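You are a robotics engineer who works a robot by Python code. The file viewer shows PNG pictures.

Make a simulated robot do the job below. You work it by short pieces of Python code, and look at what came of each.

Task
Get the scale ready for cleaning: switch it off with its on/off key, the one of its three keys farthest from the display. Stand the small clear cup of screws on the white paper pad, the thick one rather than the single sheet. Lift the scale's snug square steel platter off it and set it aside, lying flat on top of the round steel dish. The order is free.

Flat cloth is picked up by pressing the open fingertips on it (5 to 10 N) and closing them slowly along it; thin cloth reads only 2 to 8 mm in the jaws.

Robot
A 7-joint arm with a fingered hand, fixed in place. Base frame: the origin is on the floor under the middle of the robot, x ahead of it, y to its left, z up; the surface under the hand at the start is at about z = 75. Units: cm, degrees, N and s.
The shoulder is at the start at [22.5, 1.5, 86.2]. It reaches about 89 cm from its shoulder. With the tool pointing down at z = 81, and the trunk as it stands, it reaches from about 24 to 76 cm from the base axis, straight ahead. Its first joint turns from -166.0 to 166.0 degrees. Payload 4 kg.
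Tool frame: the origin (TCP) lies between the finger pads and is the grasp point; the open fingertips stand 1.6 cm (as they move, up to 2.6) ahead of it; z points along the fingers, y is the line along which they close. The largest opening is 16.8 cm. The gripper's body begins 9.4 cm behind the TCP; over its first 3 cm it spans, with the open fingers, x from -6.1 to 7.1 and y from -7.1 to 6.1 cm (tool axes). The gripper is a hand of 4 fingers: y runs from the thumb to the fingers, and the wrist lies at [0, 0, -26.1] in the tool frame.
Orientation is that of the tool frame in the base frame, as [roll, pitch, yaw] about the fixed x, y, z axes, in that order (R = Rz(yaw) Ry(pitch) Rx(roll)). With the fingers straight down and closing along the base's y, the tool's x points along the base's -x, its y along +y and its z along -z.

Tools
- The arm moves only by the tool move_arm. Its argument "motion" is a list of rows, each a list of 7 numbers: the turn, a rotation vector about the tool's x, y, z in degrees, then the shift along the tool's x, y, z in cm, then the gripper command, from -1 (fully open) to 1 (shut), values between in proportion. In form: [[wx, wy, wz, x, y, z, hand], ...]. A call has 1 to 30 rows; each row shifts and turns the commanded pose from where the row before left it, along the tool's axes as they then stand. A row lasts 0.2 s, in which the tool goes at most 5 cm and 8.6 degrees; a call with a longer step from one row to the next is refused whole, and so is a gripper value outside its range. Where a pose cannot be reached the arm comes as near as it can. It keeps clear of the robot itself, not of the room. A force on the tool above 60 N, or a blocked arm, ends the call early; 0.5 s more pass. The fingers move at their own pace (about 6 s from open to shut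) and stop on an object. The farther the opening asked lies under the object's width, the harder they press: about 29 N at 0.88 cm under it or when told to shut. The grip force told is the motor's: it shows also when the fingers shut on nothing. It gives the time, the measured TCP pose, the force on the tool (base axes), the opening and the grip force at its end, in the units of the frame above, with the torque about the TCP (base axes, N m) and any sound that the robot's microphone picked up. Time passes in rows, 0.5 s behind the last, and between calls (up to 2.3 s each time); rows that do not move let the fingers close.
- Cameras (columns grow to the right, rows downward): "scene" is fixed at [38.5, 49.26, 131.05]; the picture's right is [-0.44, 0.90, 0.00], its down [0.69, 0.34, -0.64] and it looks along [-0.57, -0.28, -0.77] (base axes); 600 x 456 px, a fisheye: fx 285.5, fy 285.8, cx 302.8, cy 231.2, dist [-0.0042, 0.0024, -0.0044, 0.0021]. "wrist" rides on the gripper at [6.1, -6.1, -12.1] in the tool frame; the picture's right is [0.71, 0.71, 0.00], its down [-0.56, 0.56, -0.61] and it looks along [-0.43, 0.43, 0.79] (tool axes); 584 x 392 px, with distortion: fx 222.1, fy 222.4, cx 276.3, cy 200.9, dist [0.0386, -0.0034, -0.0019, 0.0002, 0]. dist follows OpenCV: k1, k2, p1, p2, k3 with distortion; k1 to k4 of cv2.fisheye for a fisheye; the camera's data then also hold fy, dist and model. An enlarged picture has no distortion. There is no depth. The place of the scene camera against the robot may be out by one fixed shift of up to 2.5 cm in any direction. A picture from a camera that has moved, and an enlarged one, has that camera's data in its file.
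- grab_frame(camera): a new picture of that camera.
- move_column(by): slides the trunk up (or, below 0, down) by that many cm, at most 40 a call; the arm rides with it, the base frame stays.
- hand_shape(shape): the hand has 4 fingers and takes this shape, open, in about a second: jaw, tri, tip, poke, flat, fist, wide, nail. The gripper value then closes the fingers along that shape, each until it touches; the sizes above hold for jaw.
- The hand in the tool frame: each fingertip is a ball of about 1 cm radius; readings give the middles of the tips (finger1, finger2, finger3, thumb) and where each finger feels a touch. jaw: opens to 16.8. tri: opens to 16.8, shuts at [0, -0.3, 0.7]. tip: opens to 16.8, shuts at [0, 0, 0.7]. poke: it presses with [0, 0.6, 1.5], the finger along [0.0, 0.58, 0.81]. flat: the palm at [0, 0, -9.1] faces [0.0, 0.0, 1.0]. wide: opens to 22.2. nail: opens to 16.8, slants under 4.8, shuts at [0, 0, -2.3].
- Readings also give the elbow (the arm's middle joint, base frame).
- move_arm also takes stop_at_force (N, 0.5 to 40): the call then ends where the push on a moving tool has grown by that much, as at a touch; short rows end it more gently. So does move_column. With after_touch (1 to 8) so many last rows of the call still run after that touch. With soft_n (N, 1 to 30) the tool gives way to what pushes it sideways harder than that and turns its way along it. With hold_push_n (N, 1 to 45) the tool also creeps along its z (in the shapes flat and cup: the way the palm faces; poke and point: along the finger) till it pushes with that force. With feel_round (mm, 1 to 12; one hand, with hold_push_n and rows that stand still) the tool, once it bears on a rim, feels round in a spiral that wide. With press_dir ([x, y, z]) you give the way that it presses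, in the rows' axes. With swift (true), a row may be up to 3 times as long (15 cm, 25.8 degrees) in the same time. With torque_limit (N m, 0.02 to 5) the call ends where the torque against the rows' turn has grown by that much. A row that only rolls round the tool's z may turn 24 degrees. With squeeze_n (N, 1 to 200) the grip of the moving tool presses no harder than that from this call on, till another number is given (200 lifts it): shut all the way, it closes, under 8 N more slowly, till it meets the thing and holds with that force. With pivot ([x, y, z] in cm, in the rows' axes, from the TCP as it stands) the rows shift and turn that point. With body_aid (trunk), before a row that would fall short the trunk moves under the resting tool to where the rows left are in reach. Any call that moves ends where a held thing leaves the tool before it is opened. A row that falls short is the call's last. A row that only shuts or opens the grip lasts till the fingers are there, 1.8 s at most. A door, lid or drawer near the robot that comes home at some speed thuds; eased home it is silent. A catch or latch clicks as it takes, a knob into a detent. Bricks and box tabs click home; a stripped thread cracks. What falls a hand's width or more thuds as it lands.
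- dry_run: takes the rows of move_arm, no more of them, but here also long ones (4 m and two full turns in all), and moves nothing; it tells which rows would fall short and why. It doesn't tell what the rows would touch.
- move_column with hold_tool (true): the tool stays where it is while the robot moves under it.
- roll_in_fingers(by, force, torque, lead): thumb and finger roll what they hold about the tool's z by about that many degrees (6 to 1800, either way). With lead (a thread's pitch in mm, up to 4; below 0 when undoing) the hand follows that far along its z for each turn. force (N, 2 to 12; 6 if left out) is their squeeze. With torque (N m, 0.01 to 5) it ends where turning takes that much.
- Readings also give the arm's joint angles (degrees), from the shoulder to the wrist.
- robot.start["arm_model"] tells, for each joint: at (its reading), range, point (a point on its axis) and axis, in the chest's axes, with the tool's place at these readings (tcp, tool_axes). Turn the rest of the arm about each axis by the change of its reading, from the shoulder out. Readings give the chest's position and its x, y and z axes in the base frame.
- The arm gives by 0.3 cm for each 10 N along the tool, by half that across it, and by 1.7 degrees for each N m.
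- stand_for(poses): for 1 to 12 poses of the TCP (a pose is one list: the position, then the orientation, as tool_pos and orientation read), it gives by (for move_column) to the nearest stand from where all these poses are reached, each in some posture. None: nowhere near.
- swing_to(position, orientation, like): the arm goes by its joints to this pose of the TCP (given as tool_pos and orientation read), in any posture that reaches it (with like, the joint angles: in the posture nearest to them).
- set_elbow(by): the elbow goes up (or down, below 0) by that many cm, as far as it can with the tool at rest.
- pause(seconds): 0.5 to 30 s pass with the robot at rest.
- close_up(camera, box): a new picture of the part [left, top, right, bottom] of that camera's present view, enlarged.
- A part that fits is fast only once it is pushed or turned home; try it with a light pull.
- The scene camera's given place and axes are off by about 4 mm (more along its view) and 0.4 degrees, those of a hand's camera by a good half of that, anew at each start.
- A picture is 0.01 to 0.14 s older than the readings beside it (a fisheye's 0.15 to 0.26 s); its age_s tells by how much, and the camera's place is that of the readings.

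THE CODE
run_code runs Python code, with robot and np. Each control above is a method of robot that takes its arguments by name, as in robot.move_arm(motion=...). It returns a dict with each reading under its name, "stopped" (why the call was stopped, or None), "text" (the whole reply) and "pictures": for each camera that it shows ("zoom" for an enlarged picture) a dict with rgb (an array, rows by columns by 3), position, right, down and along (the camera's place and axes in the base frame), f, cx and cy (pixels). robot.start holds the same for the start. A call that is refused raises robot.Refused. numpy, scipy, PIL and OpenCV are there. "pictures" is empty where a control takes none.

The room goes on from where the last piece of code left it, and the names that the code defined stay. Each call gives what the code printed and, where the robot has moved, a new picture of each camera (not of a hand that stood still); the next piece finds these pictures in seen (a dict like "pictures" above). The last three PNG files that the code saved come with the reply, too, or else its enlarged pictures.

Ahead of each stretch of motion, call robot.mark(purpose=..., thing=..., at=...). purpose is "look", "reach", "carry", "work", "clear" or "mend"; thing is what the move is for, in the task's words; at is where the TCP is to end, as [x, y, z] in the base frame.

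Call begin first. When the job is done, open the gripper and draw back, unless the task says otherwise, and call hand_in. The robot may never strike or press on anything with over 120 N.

Request:
begin()

```text
The code runs in /workdir/runs/start0.
clock: 0.0
tool_pos: [38.02, 25.67, 98.03]
orientation: [180.0, 0.1, -179.9]
ft_force: [-1.0, 0.1, -0.2]
wrist_torque: [-0.04, 0.0, -0.01]
gripper_width: 16.8
finger_force: 0.1
shape: jaw
fingertips: [[9.26, -0.07, 0.61], [0.02, 9.33, 0.63], [-9.27, 0.08, 0.62], [-0.06, -9.36, 0.69]]
joint angles: [-5.2, -43.2, -5.4, 95.4, -37.7, 90.0, -4.0]
elbow: [23.4, 2.31, 120.73]
trunk travel left (down, up): [-42.6, 16.4]
chest position: [0.14, -0.05, 94.09]
chest axes: [[1.0, 0.0004, 0.0], [-0.0004, 1.0, -0.0001], [0.0, 0.0001, 1.0]]
at 0 s; pictures: scene, wrist
```

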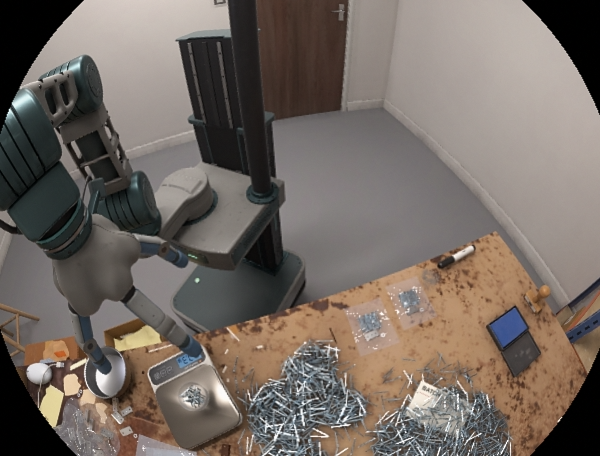

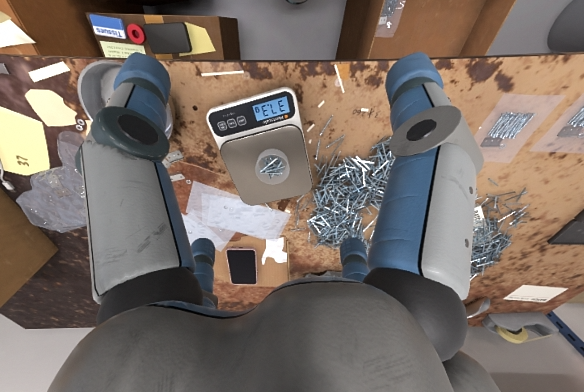

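```python
import numpy as np, cv2
from PIL import Image
s=robot.start
print(s.keys())
for k,p in s['pictures'].items():
    print(k,{a:(b if a!='rgb' else b.shape) for a,b in p.items()})
print(s['arm_model'])
def save(p,name,sc=1):
    im=Image.fromarray(p['rgb'] if isinstance(p,dict) else p)
    if sc!=1: im=im.resize((int(im.width*sc),int(im.height*sc)),Image.BICUBIC)
    im.save(name)
save(s['pictures']['scene'],'s0.png',2)
save(s['pictures']['wrist'],'w0.png',2)
```

```text
dict_keys(['stopped', 'text', 'clock', 'tool_pos', 'orientation', 'ft_force', 'wrist_torque', 'gripper_width', 'finger_force', 'shape', 'fingertips', 'joint angles', 'elbow', 'trunk travel left (down, up)', 'chest position', 'chest axes', 'pictures', 'arm_model'])
scene {'position': array([ 38.5 ,  49.26, 131.05]), 'right': array([-0.4408,  0.8976,  0.    ]), 'down': array([ 0.6904,  0.339 , -0.639 ]), 'along': array([-0.5736, -0.2817, -0.7692]), 'f': 285.5, 'cx': 302.8, 'cy': 231.2, 'fy': 285.8, 'dist': array([-0.0042,  0.0024, -0.0044,  0.0021]), 'model': 'fisheye', 'age_s': 0.19, 'rgb': (456, 600, 3)}
wrist {'position': array([ 31.87,  19.51, 110.22]), 'right': array([-7.079e-01,  7.063e-01, -6.000e-04]), 'down': array([0.5572, 0.559 , 0.614 ]), 'along': array([ 0.434 ,  0.4344, -0.7893]), 'f': 222.1, 'cx': 276.3, 'cy': 200.9, 'fy': 222.4, 'dist': array([ 0.0386, -0.0034, -0.0019,  0.0002,  0.    ]), 'model': 'radial', 'age_s': 0.092, 'rgb': (392, 584, 3)}
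{'at': [-5.17, -43.17, -5.38, 95.38, -37.66, 90.0, -4.03], 'range': [[-164.0, 164.0], [-135.0, 135.0], [-84.0, 118.0], [2.0, 147.0], [-84.0, 84.0], [-115.0, 115.0], [-172.0, 172.0]], 'point': [[6.0, -0.01, -15.97], [22.53, 1.49, -7.97], [22.53, 1.49, 0.01], [23.27, 2.32, 26.46], [37.33, 18.12, 30.05], [37.86, 25.59, 30.05], [37.86, 25.59, 23.05]], 'axis': [[0.0, 0.0001, -1.0], [0.0, 0.0001, -1.0], [-0.7471, 0.6647, 0.0001], [-0.7471, 0.6647, 0.0001], [0.0, 0.0001, -1.0], [-0.9976, 0.0698, 0.0], [0.0, 0.0001, -1.0]], 'slides': [False, False, False, False, False, False, False], 'tcp': [37.86, 25.59, 3.98], 'tool_axes': [[-1.0, -0.0005, 0.0], [-0.0005, 1.0, 0.0001], [0.0, 0.0001, -1.0]]}
at 0 s; pictures: s0.png, w0.png
```

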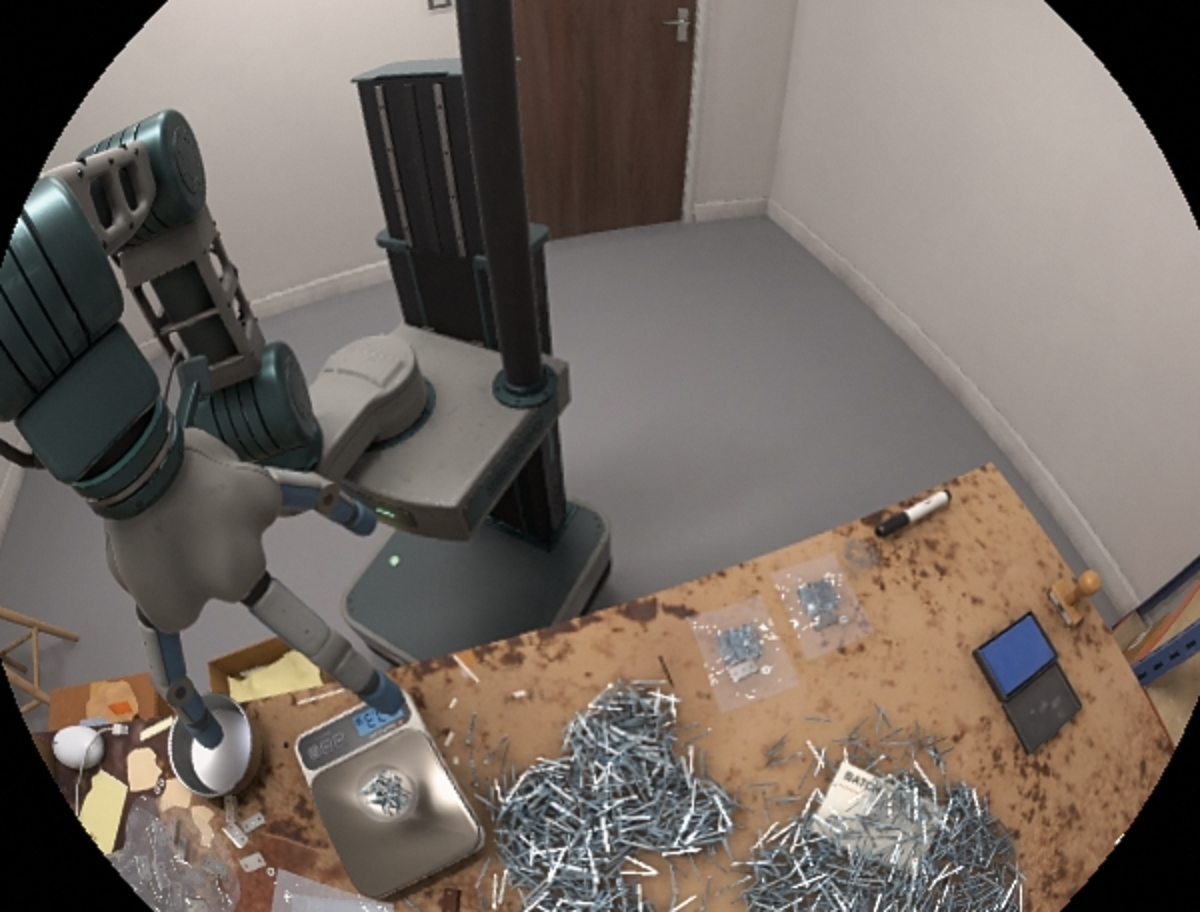

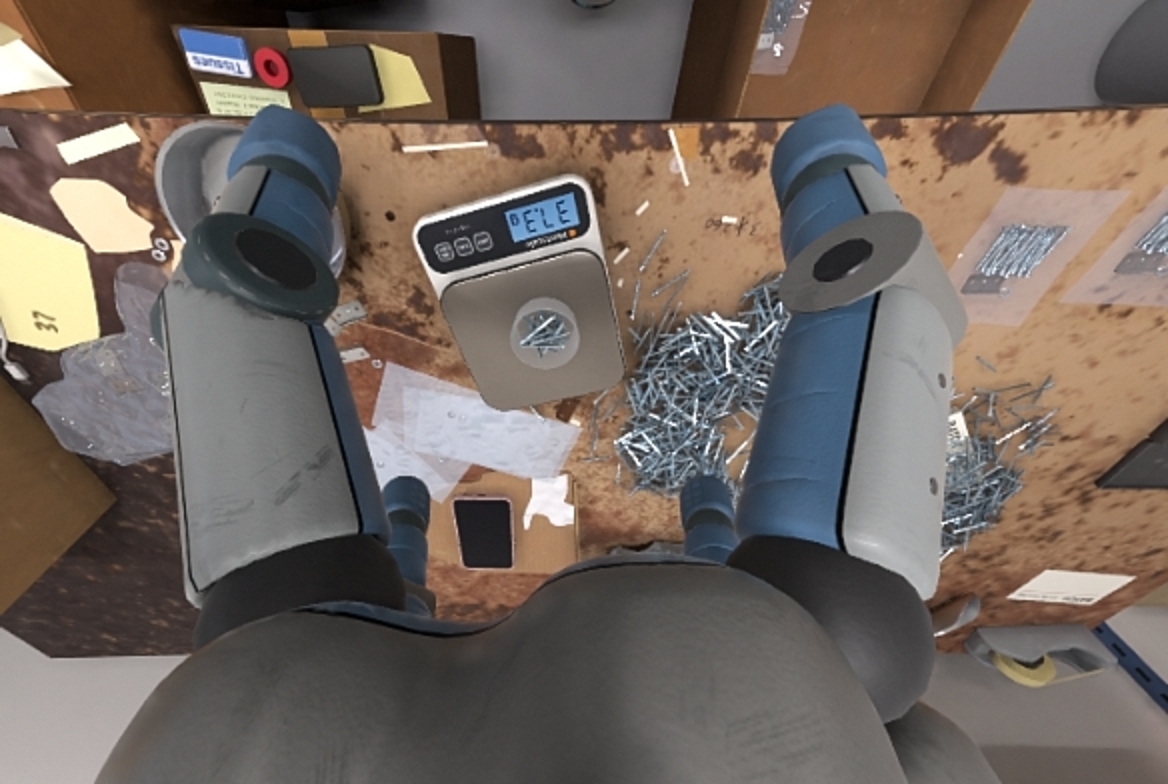

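```python
Z={}
def cu(cam,box,name):
    r=robot.close_up(camera=cam,box=box)
    p=r['pictures']['zoom']; Z[name]=p
    save(p,name+'.png')
    print(name,{a:(b if a!='rgb' else b.shape) for a,b in p.items()})
    return p
cu('wrist',[190,75,330,215],'w_scale')
cu('wrist',[160,160,320,300],'w_pad')
cu('scene',[130,330,256,456],'s_scale')
```

```text
w_scale {'position': array([ 31.87,  19.51, 110.22]), 'right': array([-7.079e-01,  7.063e-01, -6.000e-04]), 'down': array([0.5572, 0.559 , 0.614 ]), 'along': array([ 0.434 ,  0.4344, -0.7893]), 'f': 630.4, 'cx': 337.7, 'cy': 351.5, 'age_s': 0.092, 'rgb': (391, 584, 3)}
w_pad {'position': array([ 31.87,  19.51, 110.22]), 'right': array([-7.079e-01,  7.063e-01, -6.000e-04]), 'down': array([0.5572, 0.559 , 0.614 ]), 'along': array([ 0.434 ,  0.4344, -0.7893]), 'f': 624.9, 'cx': 392.6, 'cy': 114.5, 'age_s': 0.092, 'rgb': (391, 584, 3)}
s_scale {'position': array([ 38.5 ,  49.26, 131.05]), 'right': array([-0.4408,  0.8976,  0.    ]), 'down': array([ 0.6904,  0.339 , -0.639 ]), 'along': array([-0.5736, -0.2817, -0.7692]), 'f': 696.9, 'cx': 688.3, 'cy': -253.7, 'age_s': 0.19, 'rgb': (600, 600, 3)}
at 0 s; pictures: w_scale.png, w_pad.png, s_scale.png
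```

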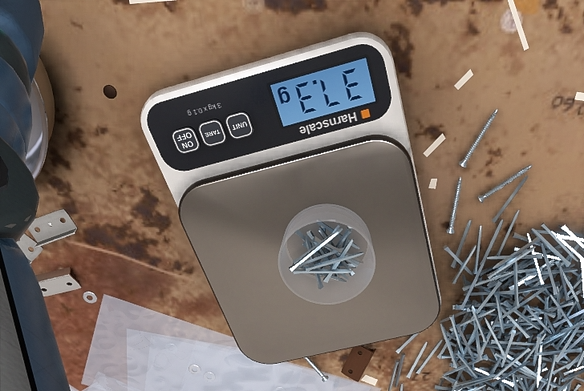

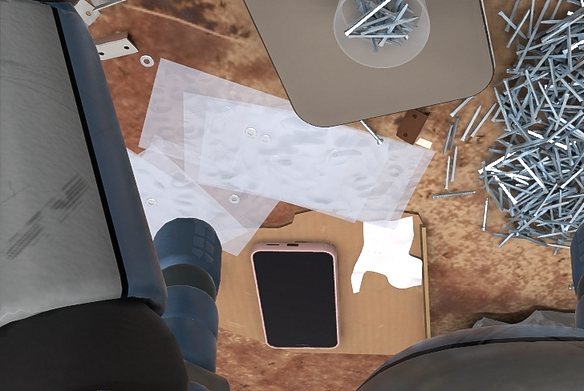

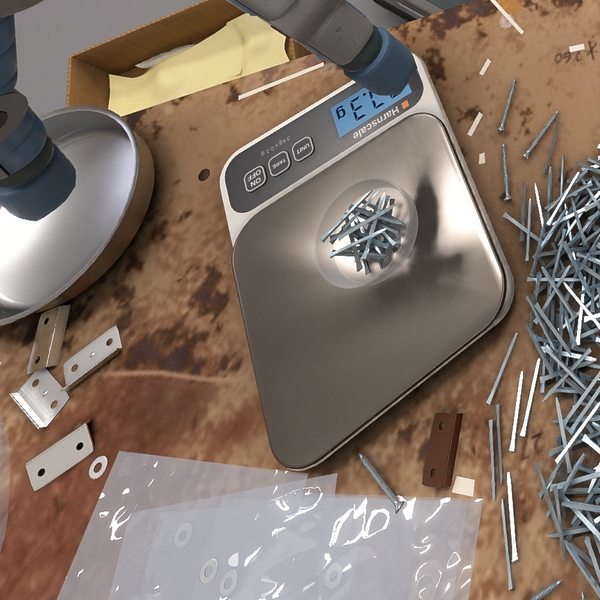

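```python
def proj(p,P):
    P=np.asarray(P,float); d=P-p['position']
    x=d@p['right']; y=d@p['down']; z=d@p['along']
    m=p.get('model'); fx=p['f']; fy=p.get('fy',fx)
    if m=='fisheye':
        r=np.hypot(x,y); th=np.arctan2(r,z); k=p['dist']
        td=th*(1+k[0]*th**2+k[1]*th**4+k[2]*th**6+k[3]*th**8)
        u=td*x/np.maximum(r,1e-9); v=td*y/np.maximum(r,1e-9)
    else:
        z=np.where(z>1e-3,z,np.nan)
        u=x/z; v=y/z
        if m=='radial':
            k1,k2,p1,p2,k3=p['dist']; r2=u*u+v*v
            bad=r2>5
            c=1+k1*r2+k2*r2**2+k3*r2**3
            u,v=u*c+2*p1*u*v+p2*(r2+2*u*u), v*c+p1*(r2+2*v*v)+2*p2*u*v
            u=np.where(bad,np.nan,u)
    return np.stack([fx*u+p['cx'],fy*v+p['cy']],-1)
def ray(p,uv):
    uv=np.asarray(uv,float).reshape(-1,1,2)
    K=np.array([[p['f'],0,p['cx']],[0,p.get('fy',p['f']),p['cy']],[0,0,1]])
    m=p.get('model')
    if m=='fisheye': n=cv2.fisheye.undistortPoints(uv,K,np.array(p['dist'],float))
    elif m=='radial': n=cv2.undistortPointsIter(uv,K,np.array(p['dist'],float),None,None,(3,100,1e-9))
    else: n=cv2.undistortPoints(uv,K,None)
    n=n.reshape(-1,2)
    d=n[:,:1]*p['right']+n[:,1:]*p['down']+p['along']
    return d/np.linalg.norm(d,axis=1,keepdims=True)
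def onz(p,uv,z):
    d=ray(p,uv); t=(z-p['position'][2])/d[:,2]
    return p['position']+d*t[:,None]
def tri(obs):
    A=np.zeros((3,3)); b=np.zeros(3); L=[]
    for p,uv in obs:
        d=ray(p,uv)[0]; M=np.eye(3)-np.outer(d,d); A+=M; b+=M@p['position']; L.append((M,p['position']))
    X=np.linalg.solve(A,b)
    return X,[float(np.linalg.norm(M@(X-o))) for M,o in L]
def ortho(p,z,xr,yr,sc,name=None,grid=5):
    # picture: up=+x, left=+y
    xs=np.arange(xr[1],xr[0],-1/sc); ys=np.arange(yr[1],yr[0],-1/sc)
    X,Y=np.meshgrid(xs,ys,indexing='ij')
    uv=proj(p,np.stack([X,Y,np.full_like(X,z)],-1)); uv=np.nan_to_num(uv,nan=-100).astype(np.float32)
    im=cv2.remap(p['rgb'],uv[...,0],uv[...,1],cv2.INTER_CUBIC)
    if grid:
        ov=im.copy()
        for x in np.arange(np.ceil(xr[0]/grid)*grid,xr[1],grid):
            r=int(round((xr[1]-x)*sc)); cv2.line(ov,(0,r),(im.shape[1],r),(0,255,0),1); cv2.putText(im,'%g'%x,(2,r-2),0,0.4,(255,255,0),1);cv2.putText(ov,'%g'%x,(2,r-2),0,0.4,(255,255,0),1)
        for y in np.arange(np.ceil(yr[0]/grid)*grid,yr[1],grid):
            c=int(round((yr[1]-y)*sc)); cv2.line(ov,(c,0),(c,im.shape[0]),(0,255,0),1); cv2.putText(im,'%g'%y,(c+2,12),0,0.4,(255,255,0),1);cv2.putText(ov,'%g'%y,(c+2,12),0,0.4,(255,255,0),1)
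        im=cv2.addWeighted(im,0.7,ov,0.3,0)
    if name: save(im,name)
    return im
S0=s['pictures']['scene']; W0=s['pictures']['wrist']
np.set_printoptions(precision=2,suppress=True)
ortho(W0,75,(-10,100),(-40,100),8,'ow.png',10)
ortho(S0,75,(-10,100),(-40,100),8,'os.png',10)
cu('wrist',[464,250,584,350],'w_r')
```

```text
w_r {'position': array([ 31.87,  19.51, 110.22]), 'right': array([-0.71,  0.71, -0.  ]), 'down': array([0.56, 0.56, 0.61]), 'along': array([ 0.43,  0.43, -0.79]), 'f': 895.3, 'cx': -594.7, 'cy': -189.8, 'age_s': 0.092, 'rgb': (391, 584, 3)}
at 0 s; pictures: ow.png, os.png, w_r.png
```

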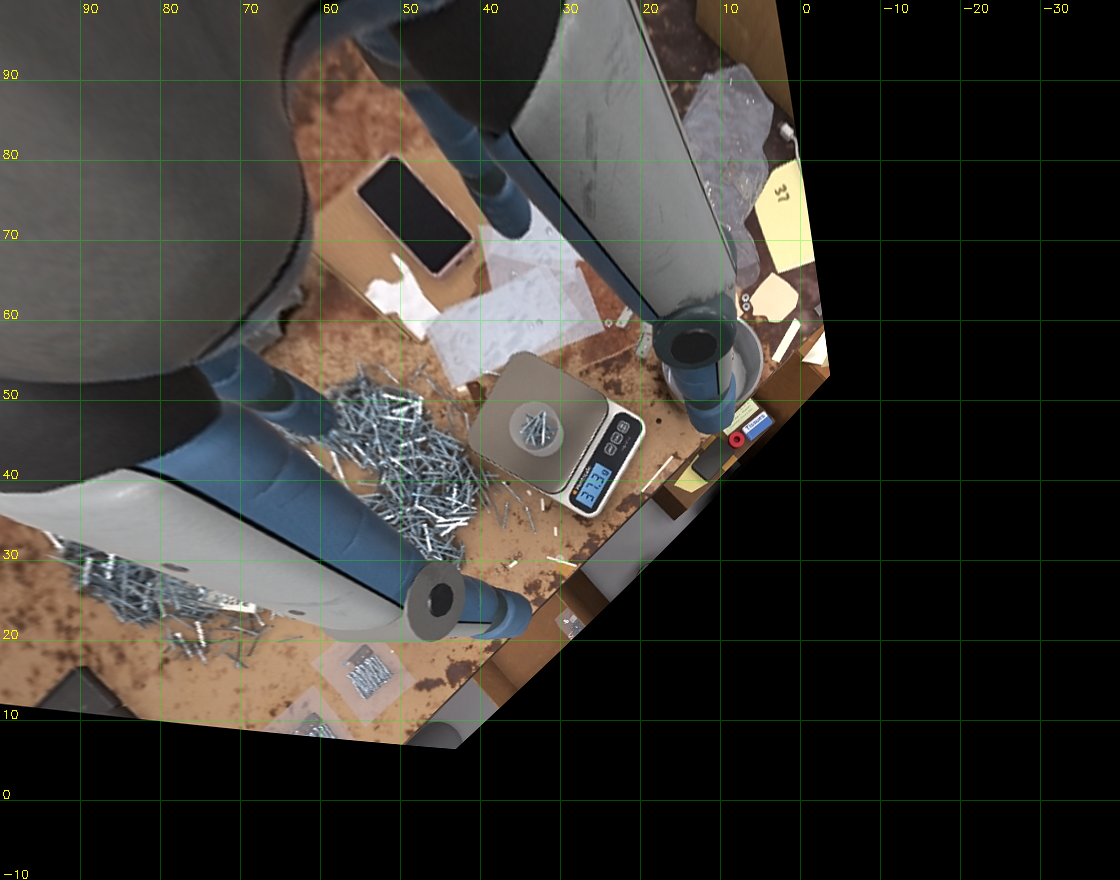

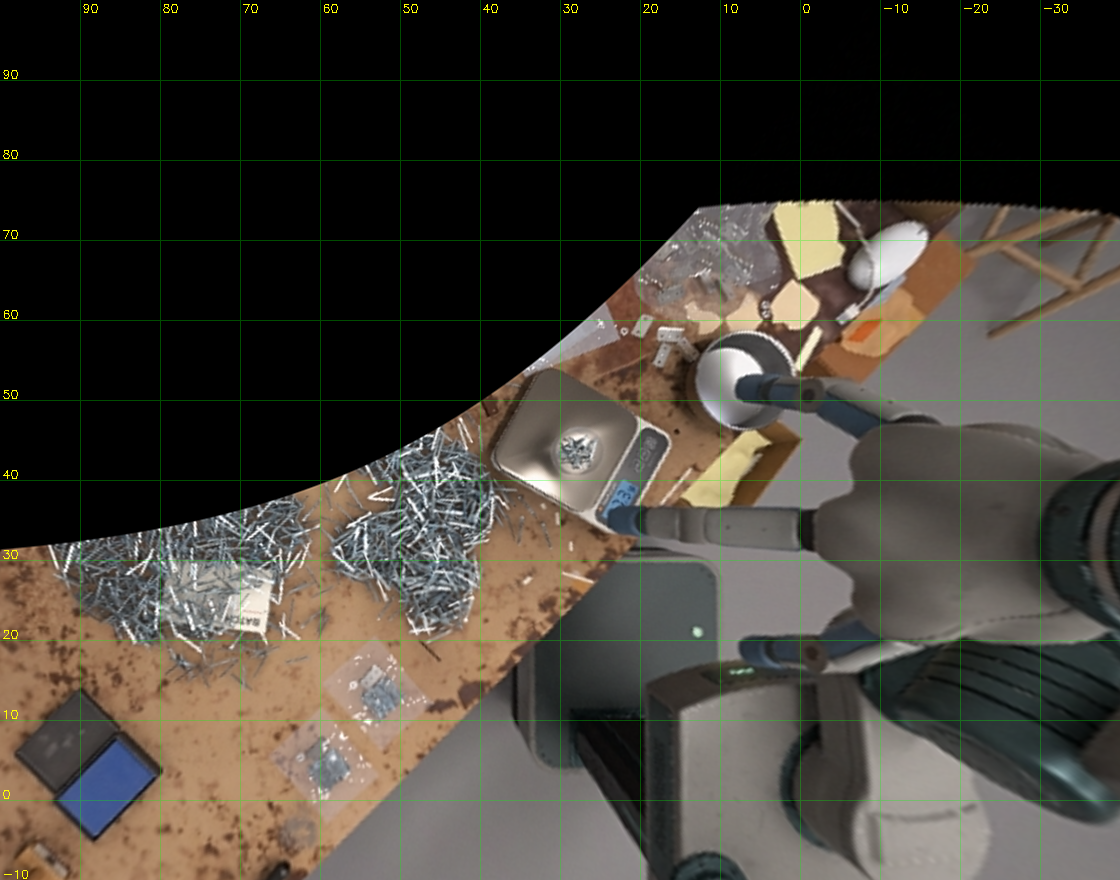

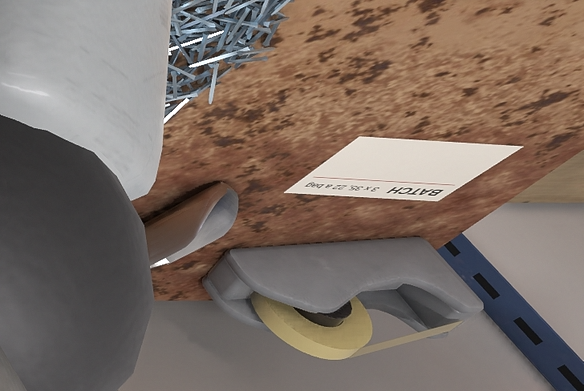

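```python
cu('wrist',[0,40,150,240],'w_l')
cu('wrist',[240,220,380,310],'w_m')
cu('scene',[10,326,140,456],'s_l')
```

```text
w_l {'position': array([ 31.87,  19.51, 110.22]), 'right': array([-0.71,  0.71, -0.  ]), 'down': array([0.56, 0.56, 0.61]), 'along': array([ 0.43,  0.43, -0.79]), 'f': 447.6, 'cx': 589.2, 'cy': 313.3, 'age_s': 0.092, 'rgb': (391, 584, 3)}
w_m {'position': array([ 31.87,  19.51, 110.22]), 'right': array([-0.71,  0.71, -0.  ]), 'down': array([0.56, 0.56, 0.61]), 'along': array([ 0.43,  0.43, -0.79]), 'f': 932.2, 'cx': 152.3, 'cy': -71.4, 'age_s': 0.092, 'rgb': (391, 584, 3)}
s_l {'position': array([ 38.5 ,  49.26, 131.05]), 'right': array([-0.44,  0.9 ,  0.  ]), 'down': array([ 0.69,  0.34, -0.64]), 'along': array([-0.57, -0.28, -0.77]), 'f': 342.1, 'cx': 733.5, 'cy': -133.9, 'age_s': 0.19, 'rgb': (600, 600, 3)}
at 0 s; pictures: w_l.png, w_m.png, s_l.png
```

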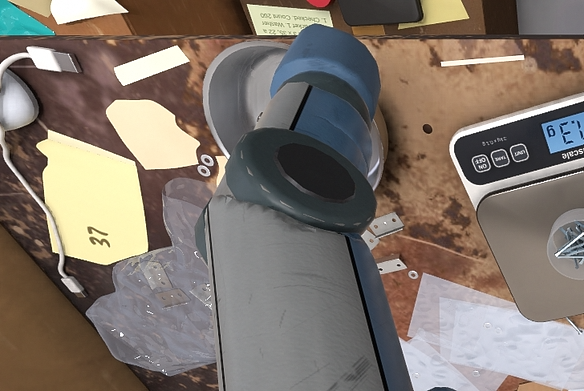

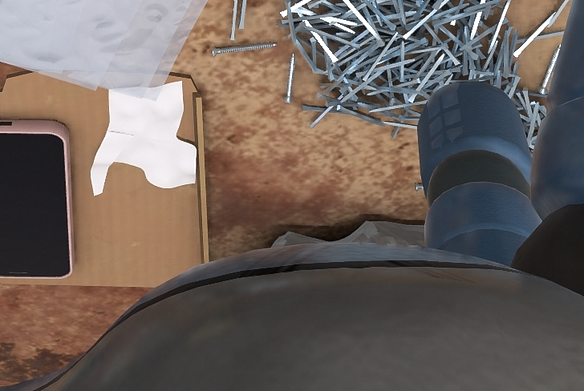

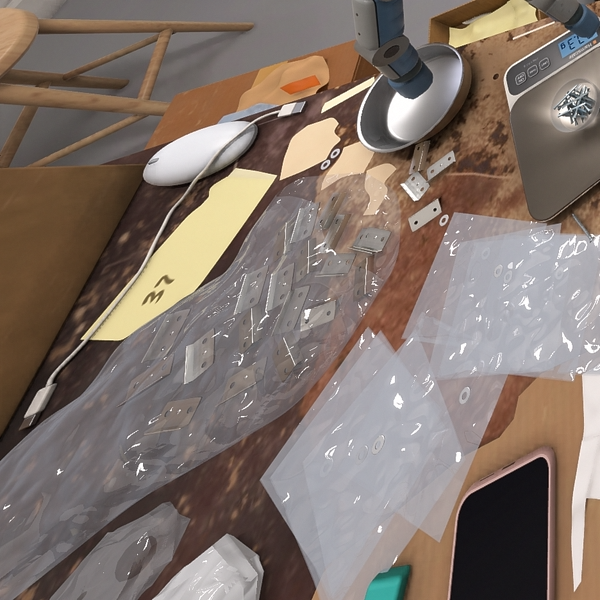

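```python
cu('scene',[370,336,510,456],'s_r')
cu('wrist',[440,60,584,290],'w_r2')
cu('scene',[330,220,600,400],'s_r2')
```

```text
s_r {'position': array([ 38.5 ,  49.26, 131.05]), 'right': array([-0.44,  0.9 ,  0.  ]), 'down': array([ 0.69,  0.34, -0.64]), 'along': array([-0.57, -0.28, -0.77]), 'f': 598.1, 'cx': -150.6, 'cy': -224.1, 'age_s': 0.19, 'rgb': (600, 600, 3)}
w_r2 {'position': array([ 31.87,  19.51, 110.22]), 'right': array([-0.71,  0.71, -0.  ]), 'down': array([0.56, 0.56, 0.61]), 'along': array([ 0.43,  0.43, -0.79]), 'f': 389.9, 'cx': 70.6, 'cy': 238.2, 'age_s': 0.092, 'rgb': (391, 584, 3)}
s_r2 {'position': array([ 38.5 ,  49.26, 131.05]), 'right': array([-0.44,  0.9 ,  0.  ]), 'down': array([ 0.69,  0.34, -0.64]), 'along': array([-0.57, -0.28, -0.77]), 'f': 271.5, 'cx': 17.5, 'cy': 17.5, 'age_s': 0.19, 'rgb': (600, 600, 3)}
at 0 s; pictures: s_r.png, w_r2.png, s_r2.png
```

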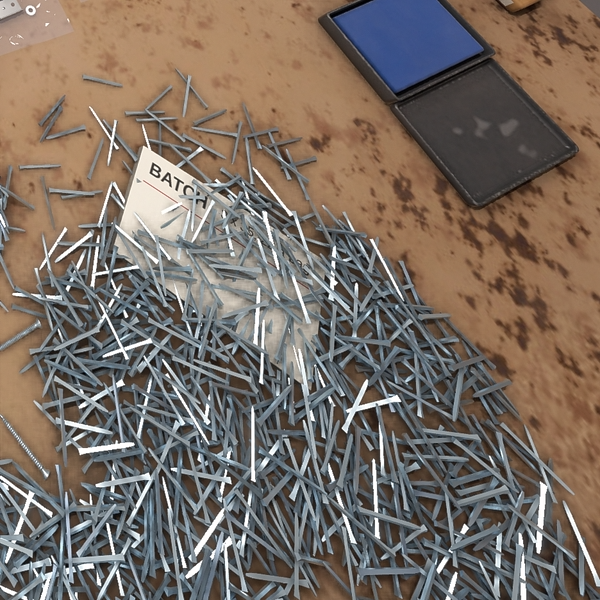

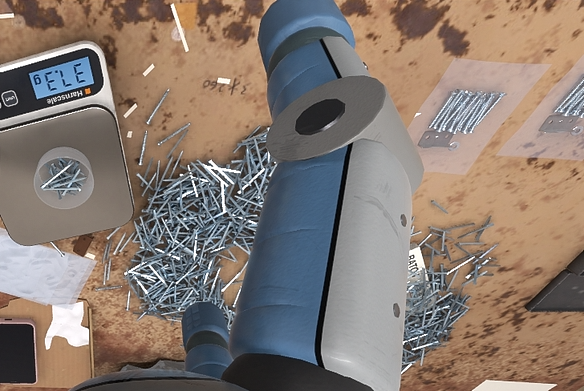

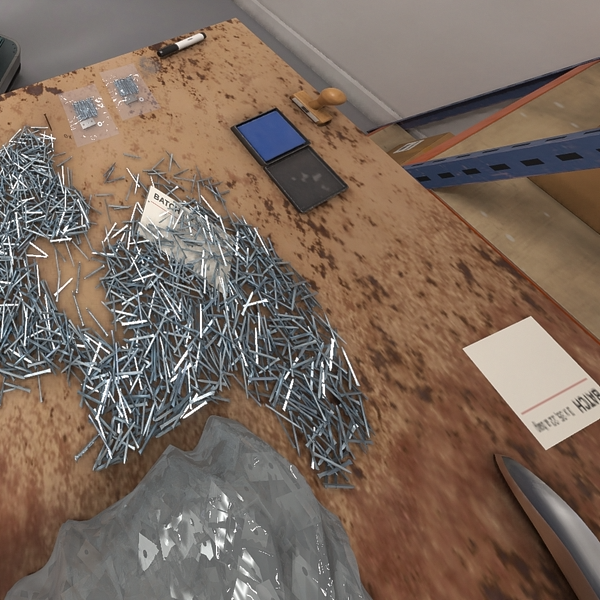

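```python
cu('scene',[100,400,500,456],'s_m')
cu('scene',[30,400,300,456],'s_m2')
cu('wrist',[170,170,300,260],'w_bags')
```

```text
s_m {'position': array([ 38.5 ,  49.26, 131.05]), 'right': array([-0.44,  0.9 ,  0.  ]), 'down': array([ 0.69,  0.34, -0.64]), 'along': array([-0.57, -0.28, -0.77]), 'f': 253.8, 'cx': 306.8, 'cy': 55.4, 'age_s': 0.19, 'rgb': (600, 600, 3)}
s_m2 {'position': array([ 38.5 ,  49.26, 131.05]), 'right': array([-0.44,  0.9 ,  0.  ]), 'down': array([ 0.69,  0.34, -0.64]), 'along': array([-0.57, -0.28, -0.77]), 'f': 281.2, 'cx': 602.9, 'cy': -3.3, 'age_s': 0.19, 'rgb': (600, 600, 3)}
w_bags {'position': array([ 31.87,  19.51, 110.22]), 'right': array([-0.71,  0.71, -0.  ]), 'down': array([0.56, 0.56, 0.61]), 'along': array([ 0.43,  0.43, -0.79]), 'f': 969.0, 'cx': 470.3, 'cy': 134.1, 'age_s': 0.092, 'rgb': (391, 584, 3)}
at 0 s; pictures: s_m.png, s_m2.png, w_bags.png
```

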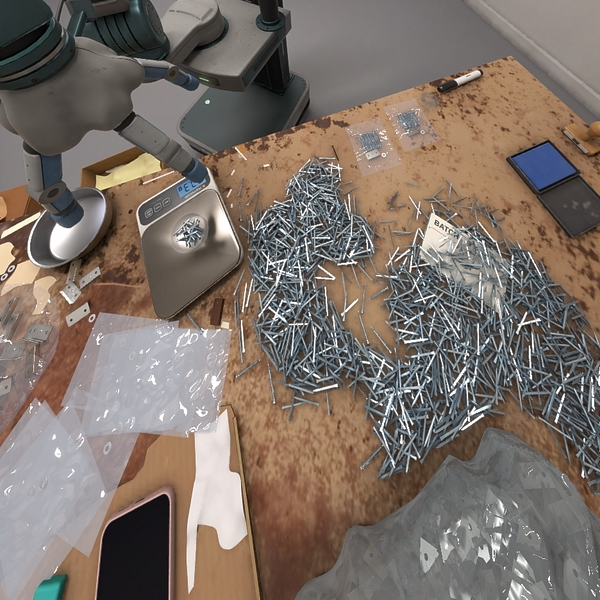

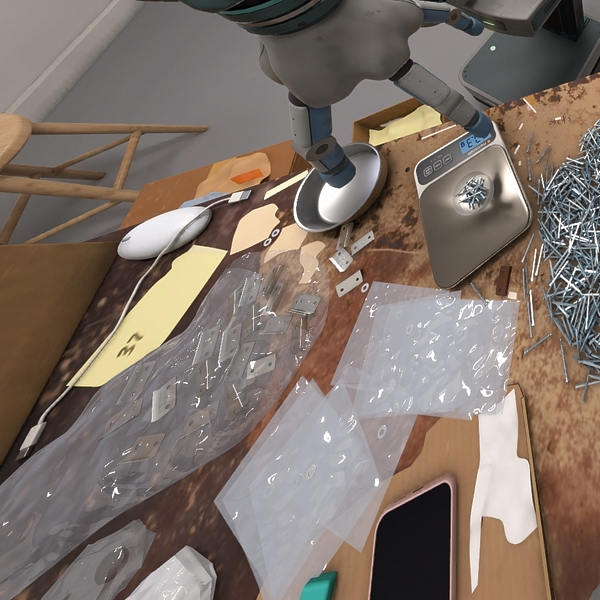

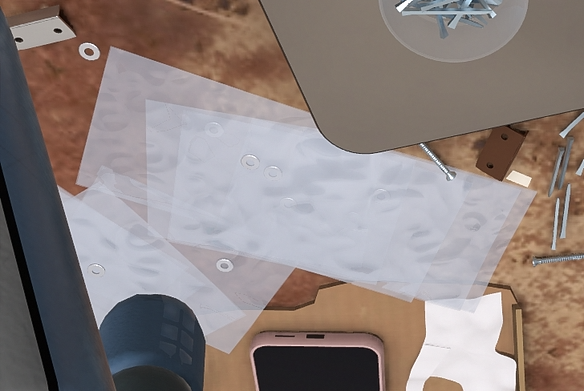

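```python
acc=None
for n in ['s_m','s_m2','s_l','s_r2']:
    im=ortho(Z[n],75,(-20,110),(-30,120),8,None,0)
    if acc is None: acc=im.copy()
    else:
        m=cv2.dilate((acc.sum(-1)==0).astype(np.uint8),np.ones((5,5)))>0; m&=im.sum(-1)>0; acc[m]=im[m]
for x in range(-20,110,10): cv2.putText(acc,str(x),(2,(110-x)*8),0,0.4,(255,255,0),1)
for y in range(-30,120,10): cv2.putText(acc,str(y),((120-y)*8,12),0,0.4,(255,255,0),1)
cv2.circle(acc,(120*8,(110-6)*8),70*8,(0,255,0),1)
save(acc,'mos.png')
cu('wrist',[250,228,300,272],'w_scrap')
cu('wrist',[0,0,90,70],'w_tl')
```

```text
w_scrap {'position': array([ 31.87,  19.51, 110.22]), 'right': array([-0.71,  0.71, -0.  ]), 'down': array([0.56, 0.56, 0.61]), 'along': array([ 0.43,  0.43, -0.79]), 'f': 1985.9, 'cx': 303.4, 'cy': -242.2, 'age_s': 0.092, 'rgb': (391, 584, 3)}
w_tl {'position': array([ 31.87,  19.51, 110.22]), 'right': array([-0.71,  0.71, -0.  ]), 'down': array([0.56, 0.56, 0.61]), 'along': array([ 0.43,  0.43, -0.79]), 'f': 1285.4, 'cx': 1562.1, 'cy': 1103.2, 'age_s': 0.092, 'rgb': (391, 584, 3)}
at 0 s; pictures: mos.png, w_scrap.png, w_tl.png
```

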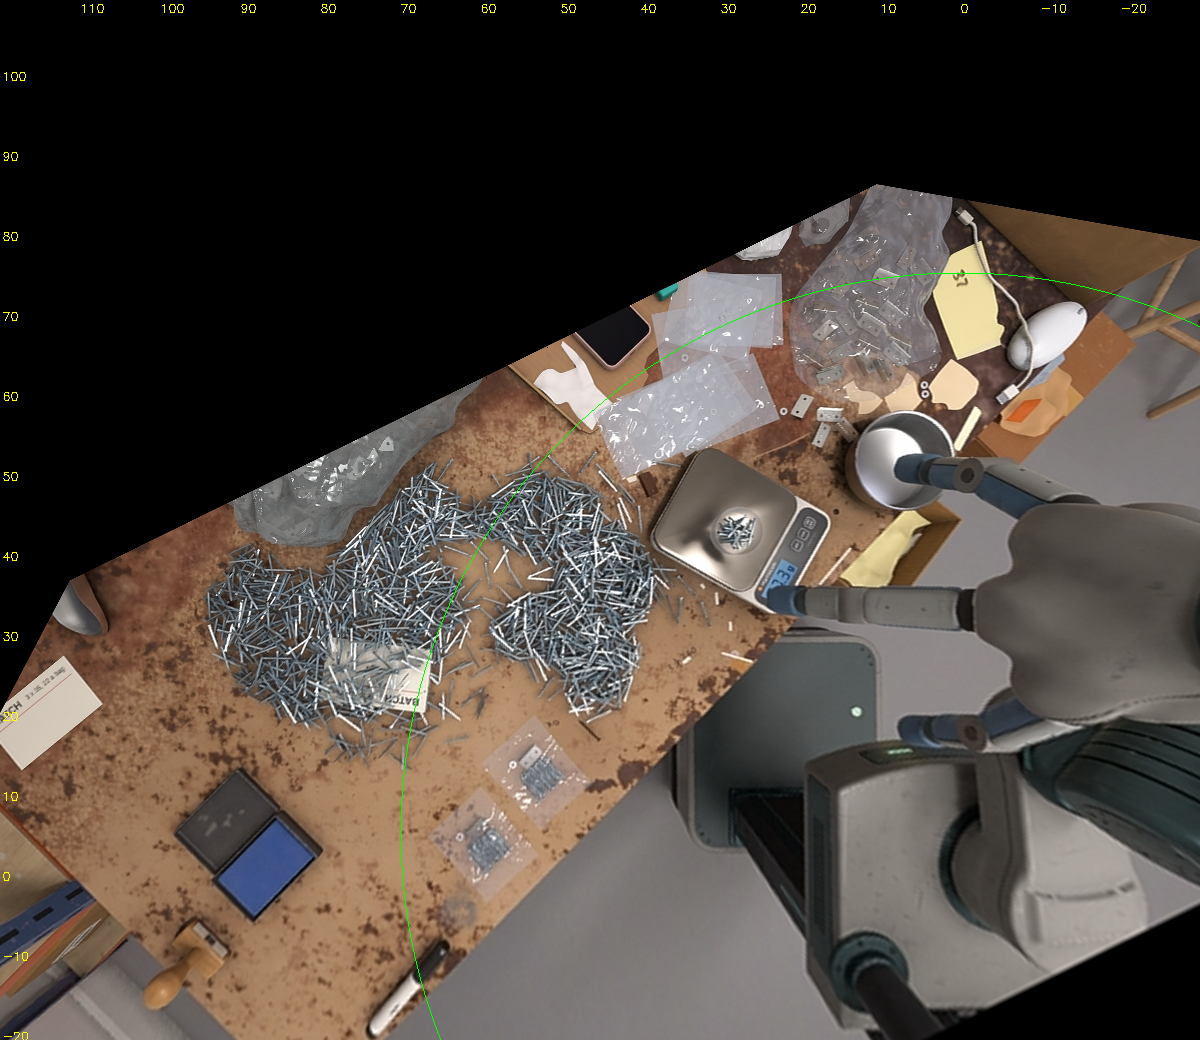

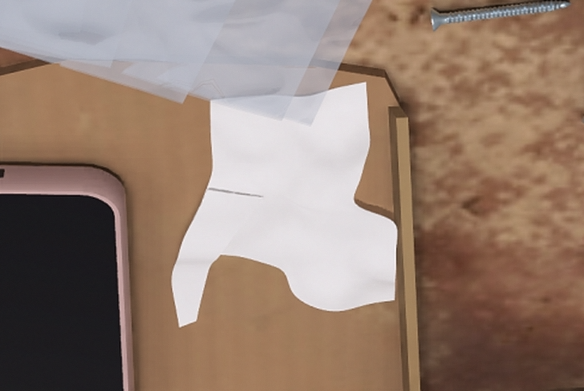

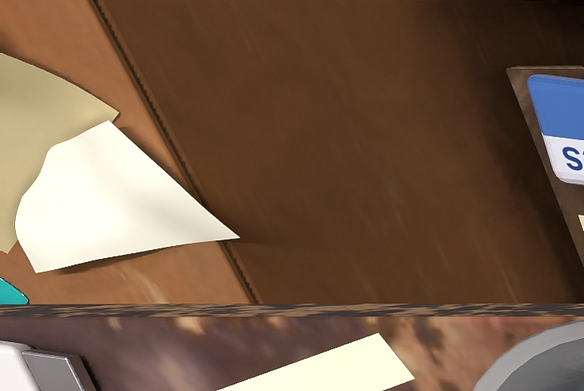

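```python
cu('scene',[398,372,470,444],'s_pad')
cu('scene',[398,376,438,416],'s_pad2')
cu('wrist',[460,190,530,250],'w_pad2')
save(Z['s_pad'],'s_pad.png',1.7);save(Z['s_pad2'],'s_pad2.png',1.5);save(Z['w_pad2'],'w_pad2.png',1.7)
```

```text
s_pad {'position': array([ 38.5 ,  49.26, 131.05]), 'right': array([-0.44,  0.9 ,  0.  ]), 'down': array([ 0.69,  0.34, -0.64]), 'along': array([-0.57, -0.28, -0.77]), 'f': 1112.5, 'cx': -393.2, 'cy': -624.7, 'age_s': 0.19, 'rgb': (600, 600, 3)}
s_pad2 {'position': array([ 38.5 ,  49.26, 131.05]), 'right': array([-0.44,  0.9 ,  0.  ]), 'down': array([ 0.69,  0.34, -0.64]), 'along': array([-0.57, -0.28, -0.77]), 'f': 2238.3, 'cx': -813.5, 'cy': -1285.8, 'age_s': 0.19, 'rgb': (600, 600, 3)}
w_pad2 {'position': array([ 31.87,  19.51, 110.22]), 'right': array([-0.71,  0.71, -0.  ]), 'down': array([0.56, 0.56, 0.61]), 'along': array([ 0.43,  0.43, -0.79]), 'f': 1486.7, 'cx': -1122.9, 'cy': 69.3, 'age_s': 0.092, 'rgb': (391, 584, 3)}
at 0 s; pictures: s_pad.png, s_pad2.png, w_pad2.png
```

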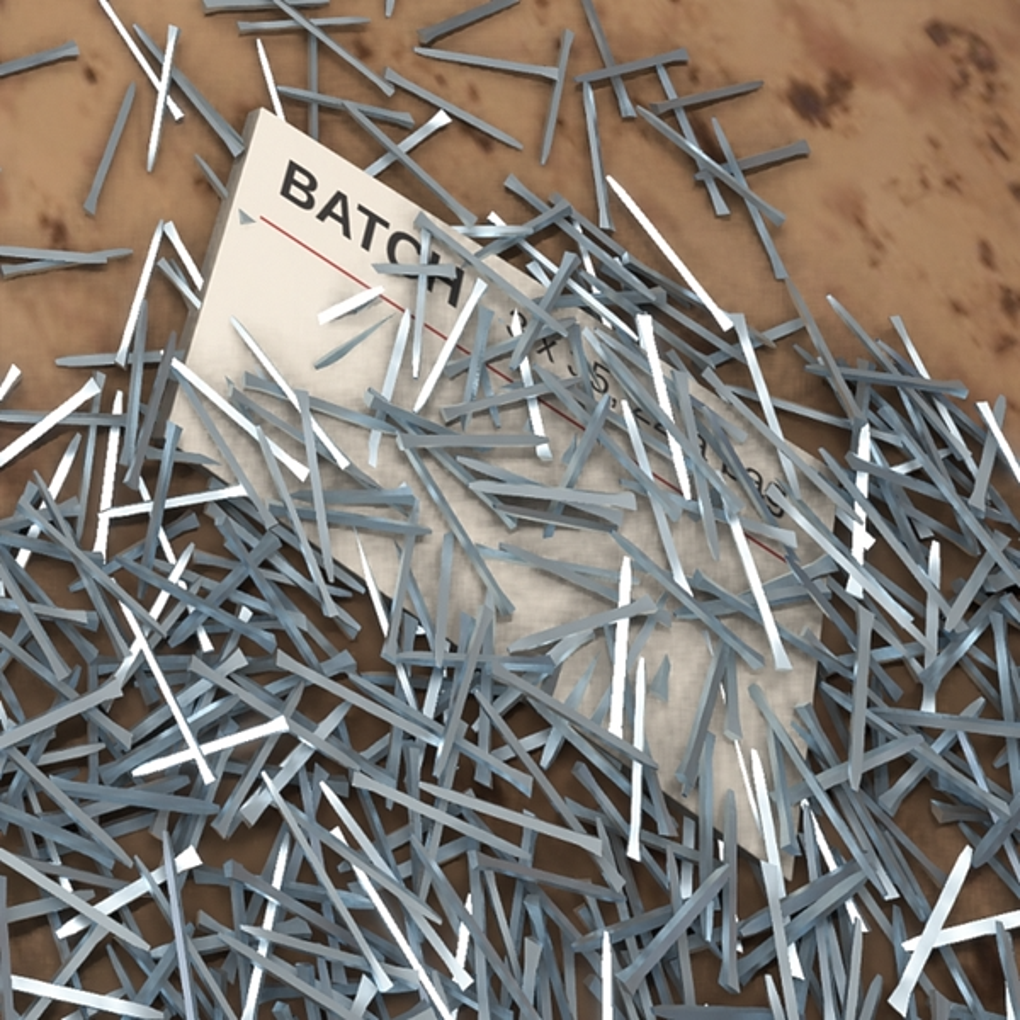

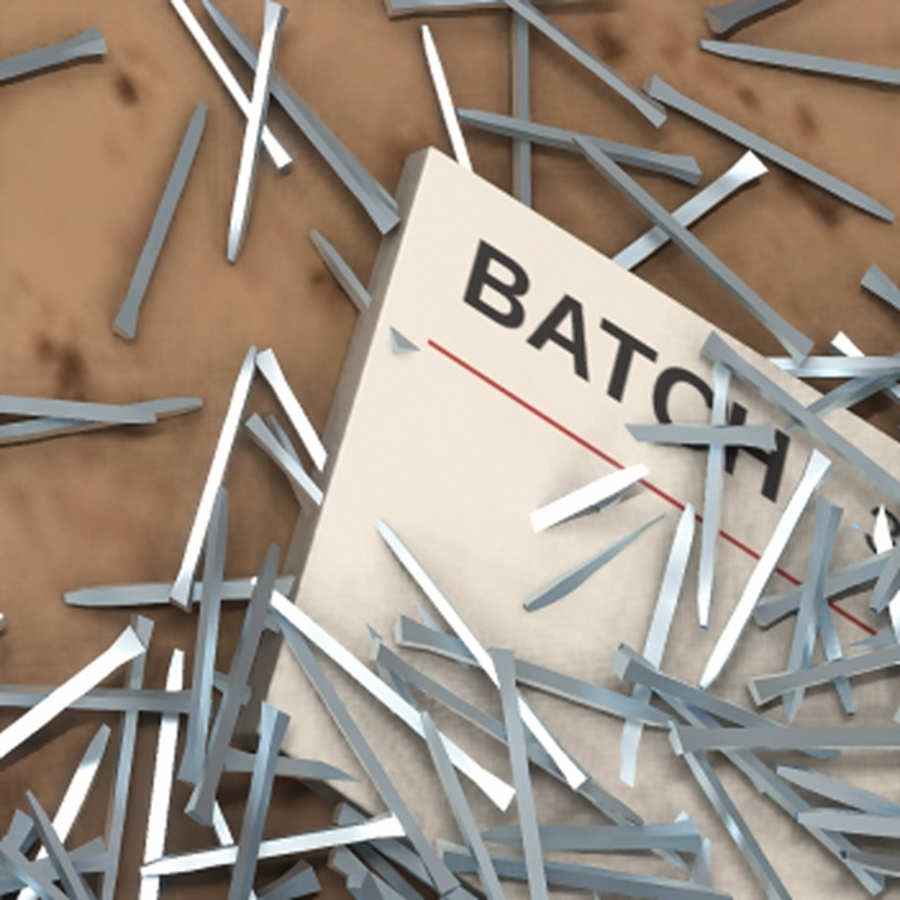

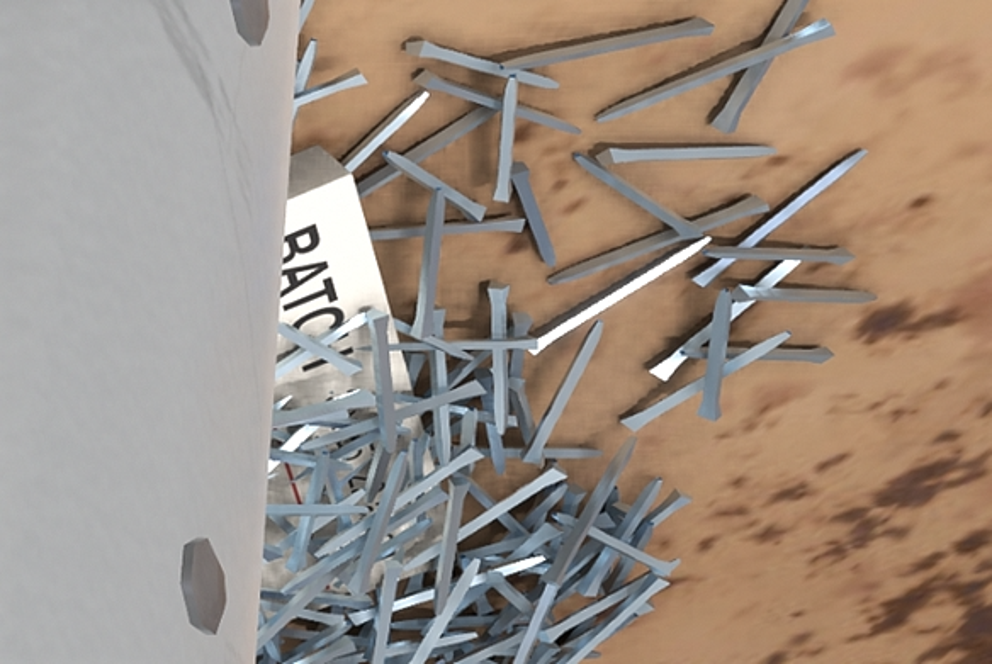

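```python
cu('wrist',[200,84,320,210],'w_sc'); save(Z['w_sc'],'w_sc.png',2.5)
cu('scene',[142,345,248,454],'s_sc'); save(Z['s_sc'],'s_sc.png',2)
cu('wrist',[246,142,300,192],'w_cup'); save(Z['w_cup'],'w_cup.png',2)
```

```text
w_sc {'position': array([ 31.87,  19.51, 110.22]), 'right': array([-0.71,  0.71, -0.  ]), 'down': array([0.56, 0.56, 0.61]), 'along': array([ 0.43,  0.43, -0.79]), 'f': 699.6, 'cx': 342.9, 'cy': 362.8, 'age_s': 0.092, 'rgb': (391, 584, 3)}
s_sc {'position': array([ 38.5 ,  49.26, 131.05]), 'right': array([-0.44,  0.9 ,  0.  ]), 'down': array([ 0.69,  0.34, -0.64]), 'along': array([-0.57, -0.28, -0.77]), 'f': 805.8, 'cx': 723.5, 'cy': -344.0, 'age_s': 0.19, 'rgb': (600, 600, 3)}
w_cup {'position': array([ 31.87,  19.51, 110.22]), 'right': array([-0.71,  0.71, -0.  ]), 'down': array([0.56, 0.56, 0.61]), 'along': array([ 0.43,  0.43, -0.79]), 'f': 1748.5, 'cx': 317.8, 'cy': 460.9, 'age_s': 0.092, 'rgb': (391, 584, 3)}
at 0 s; pictures: w_sc.png, s_sc.png, w_cup.png
```

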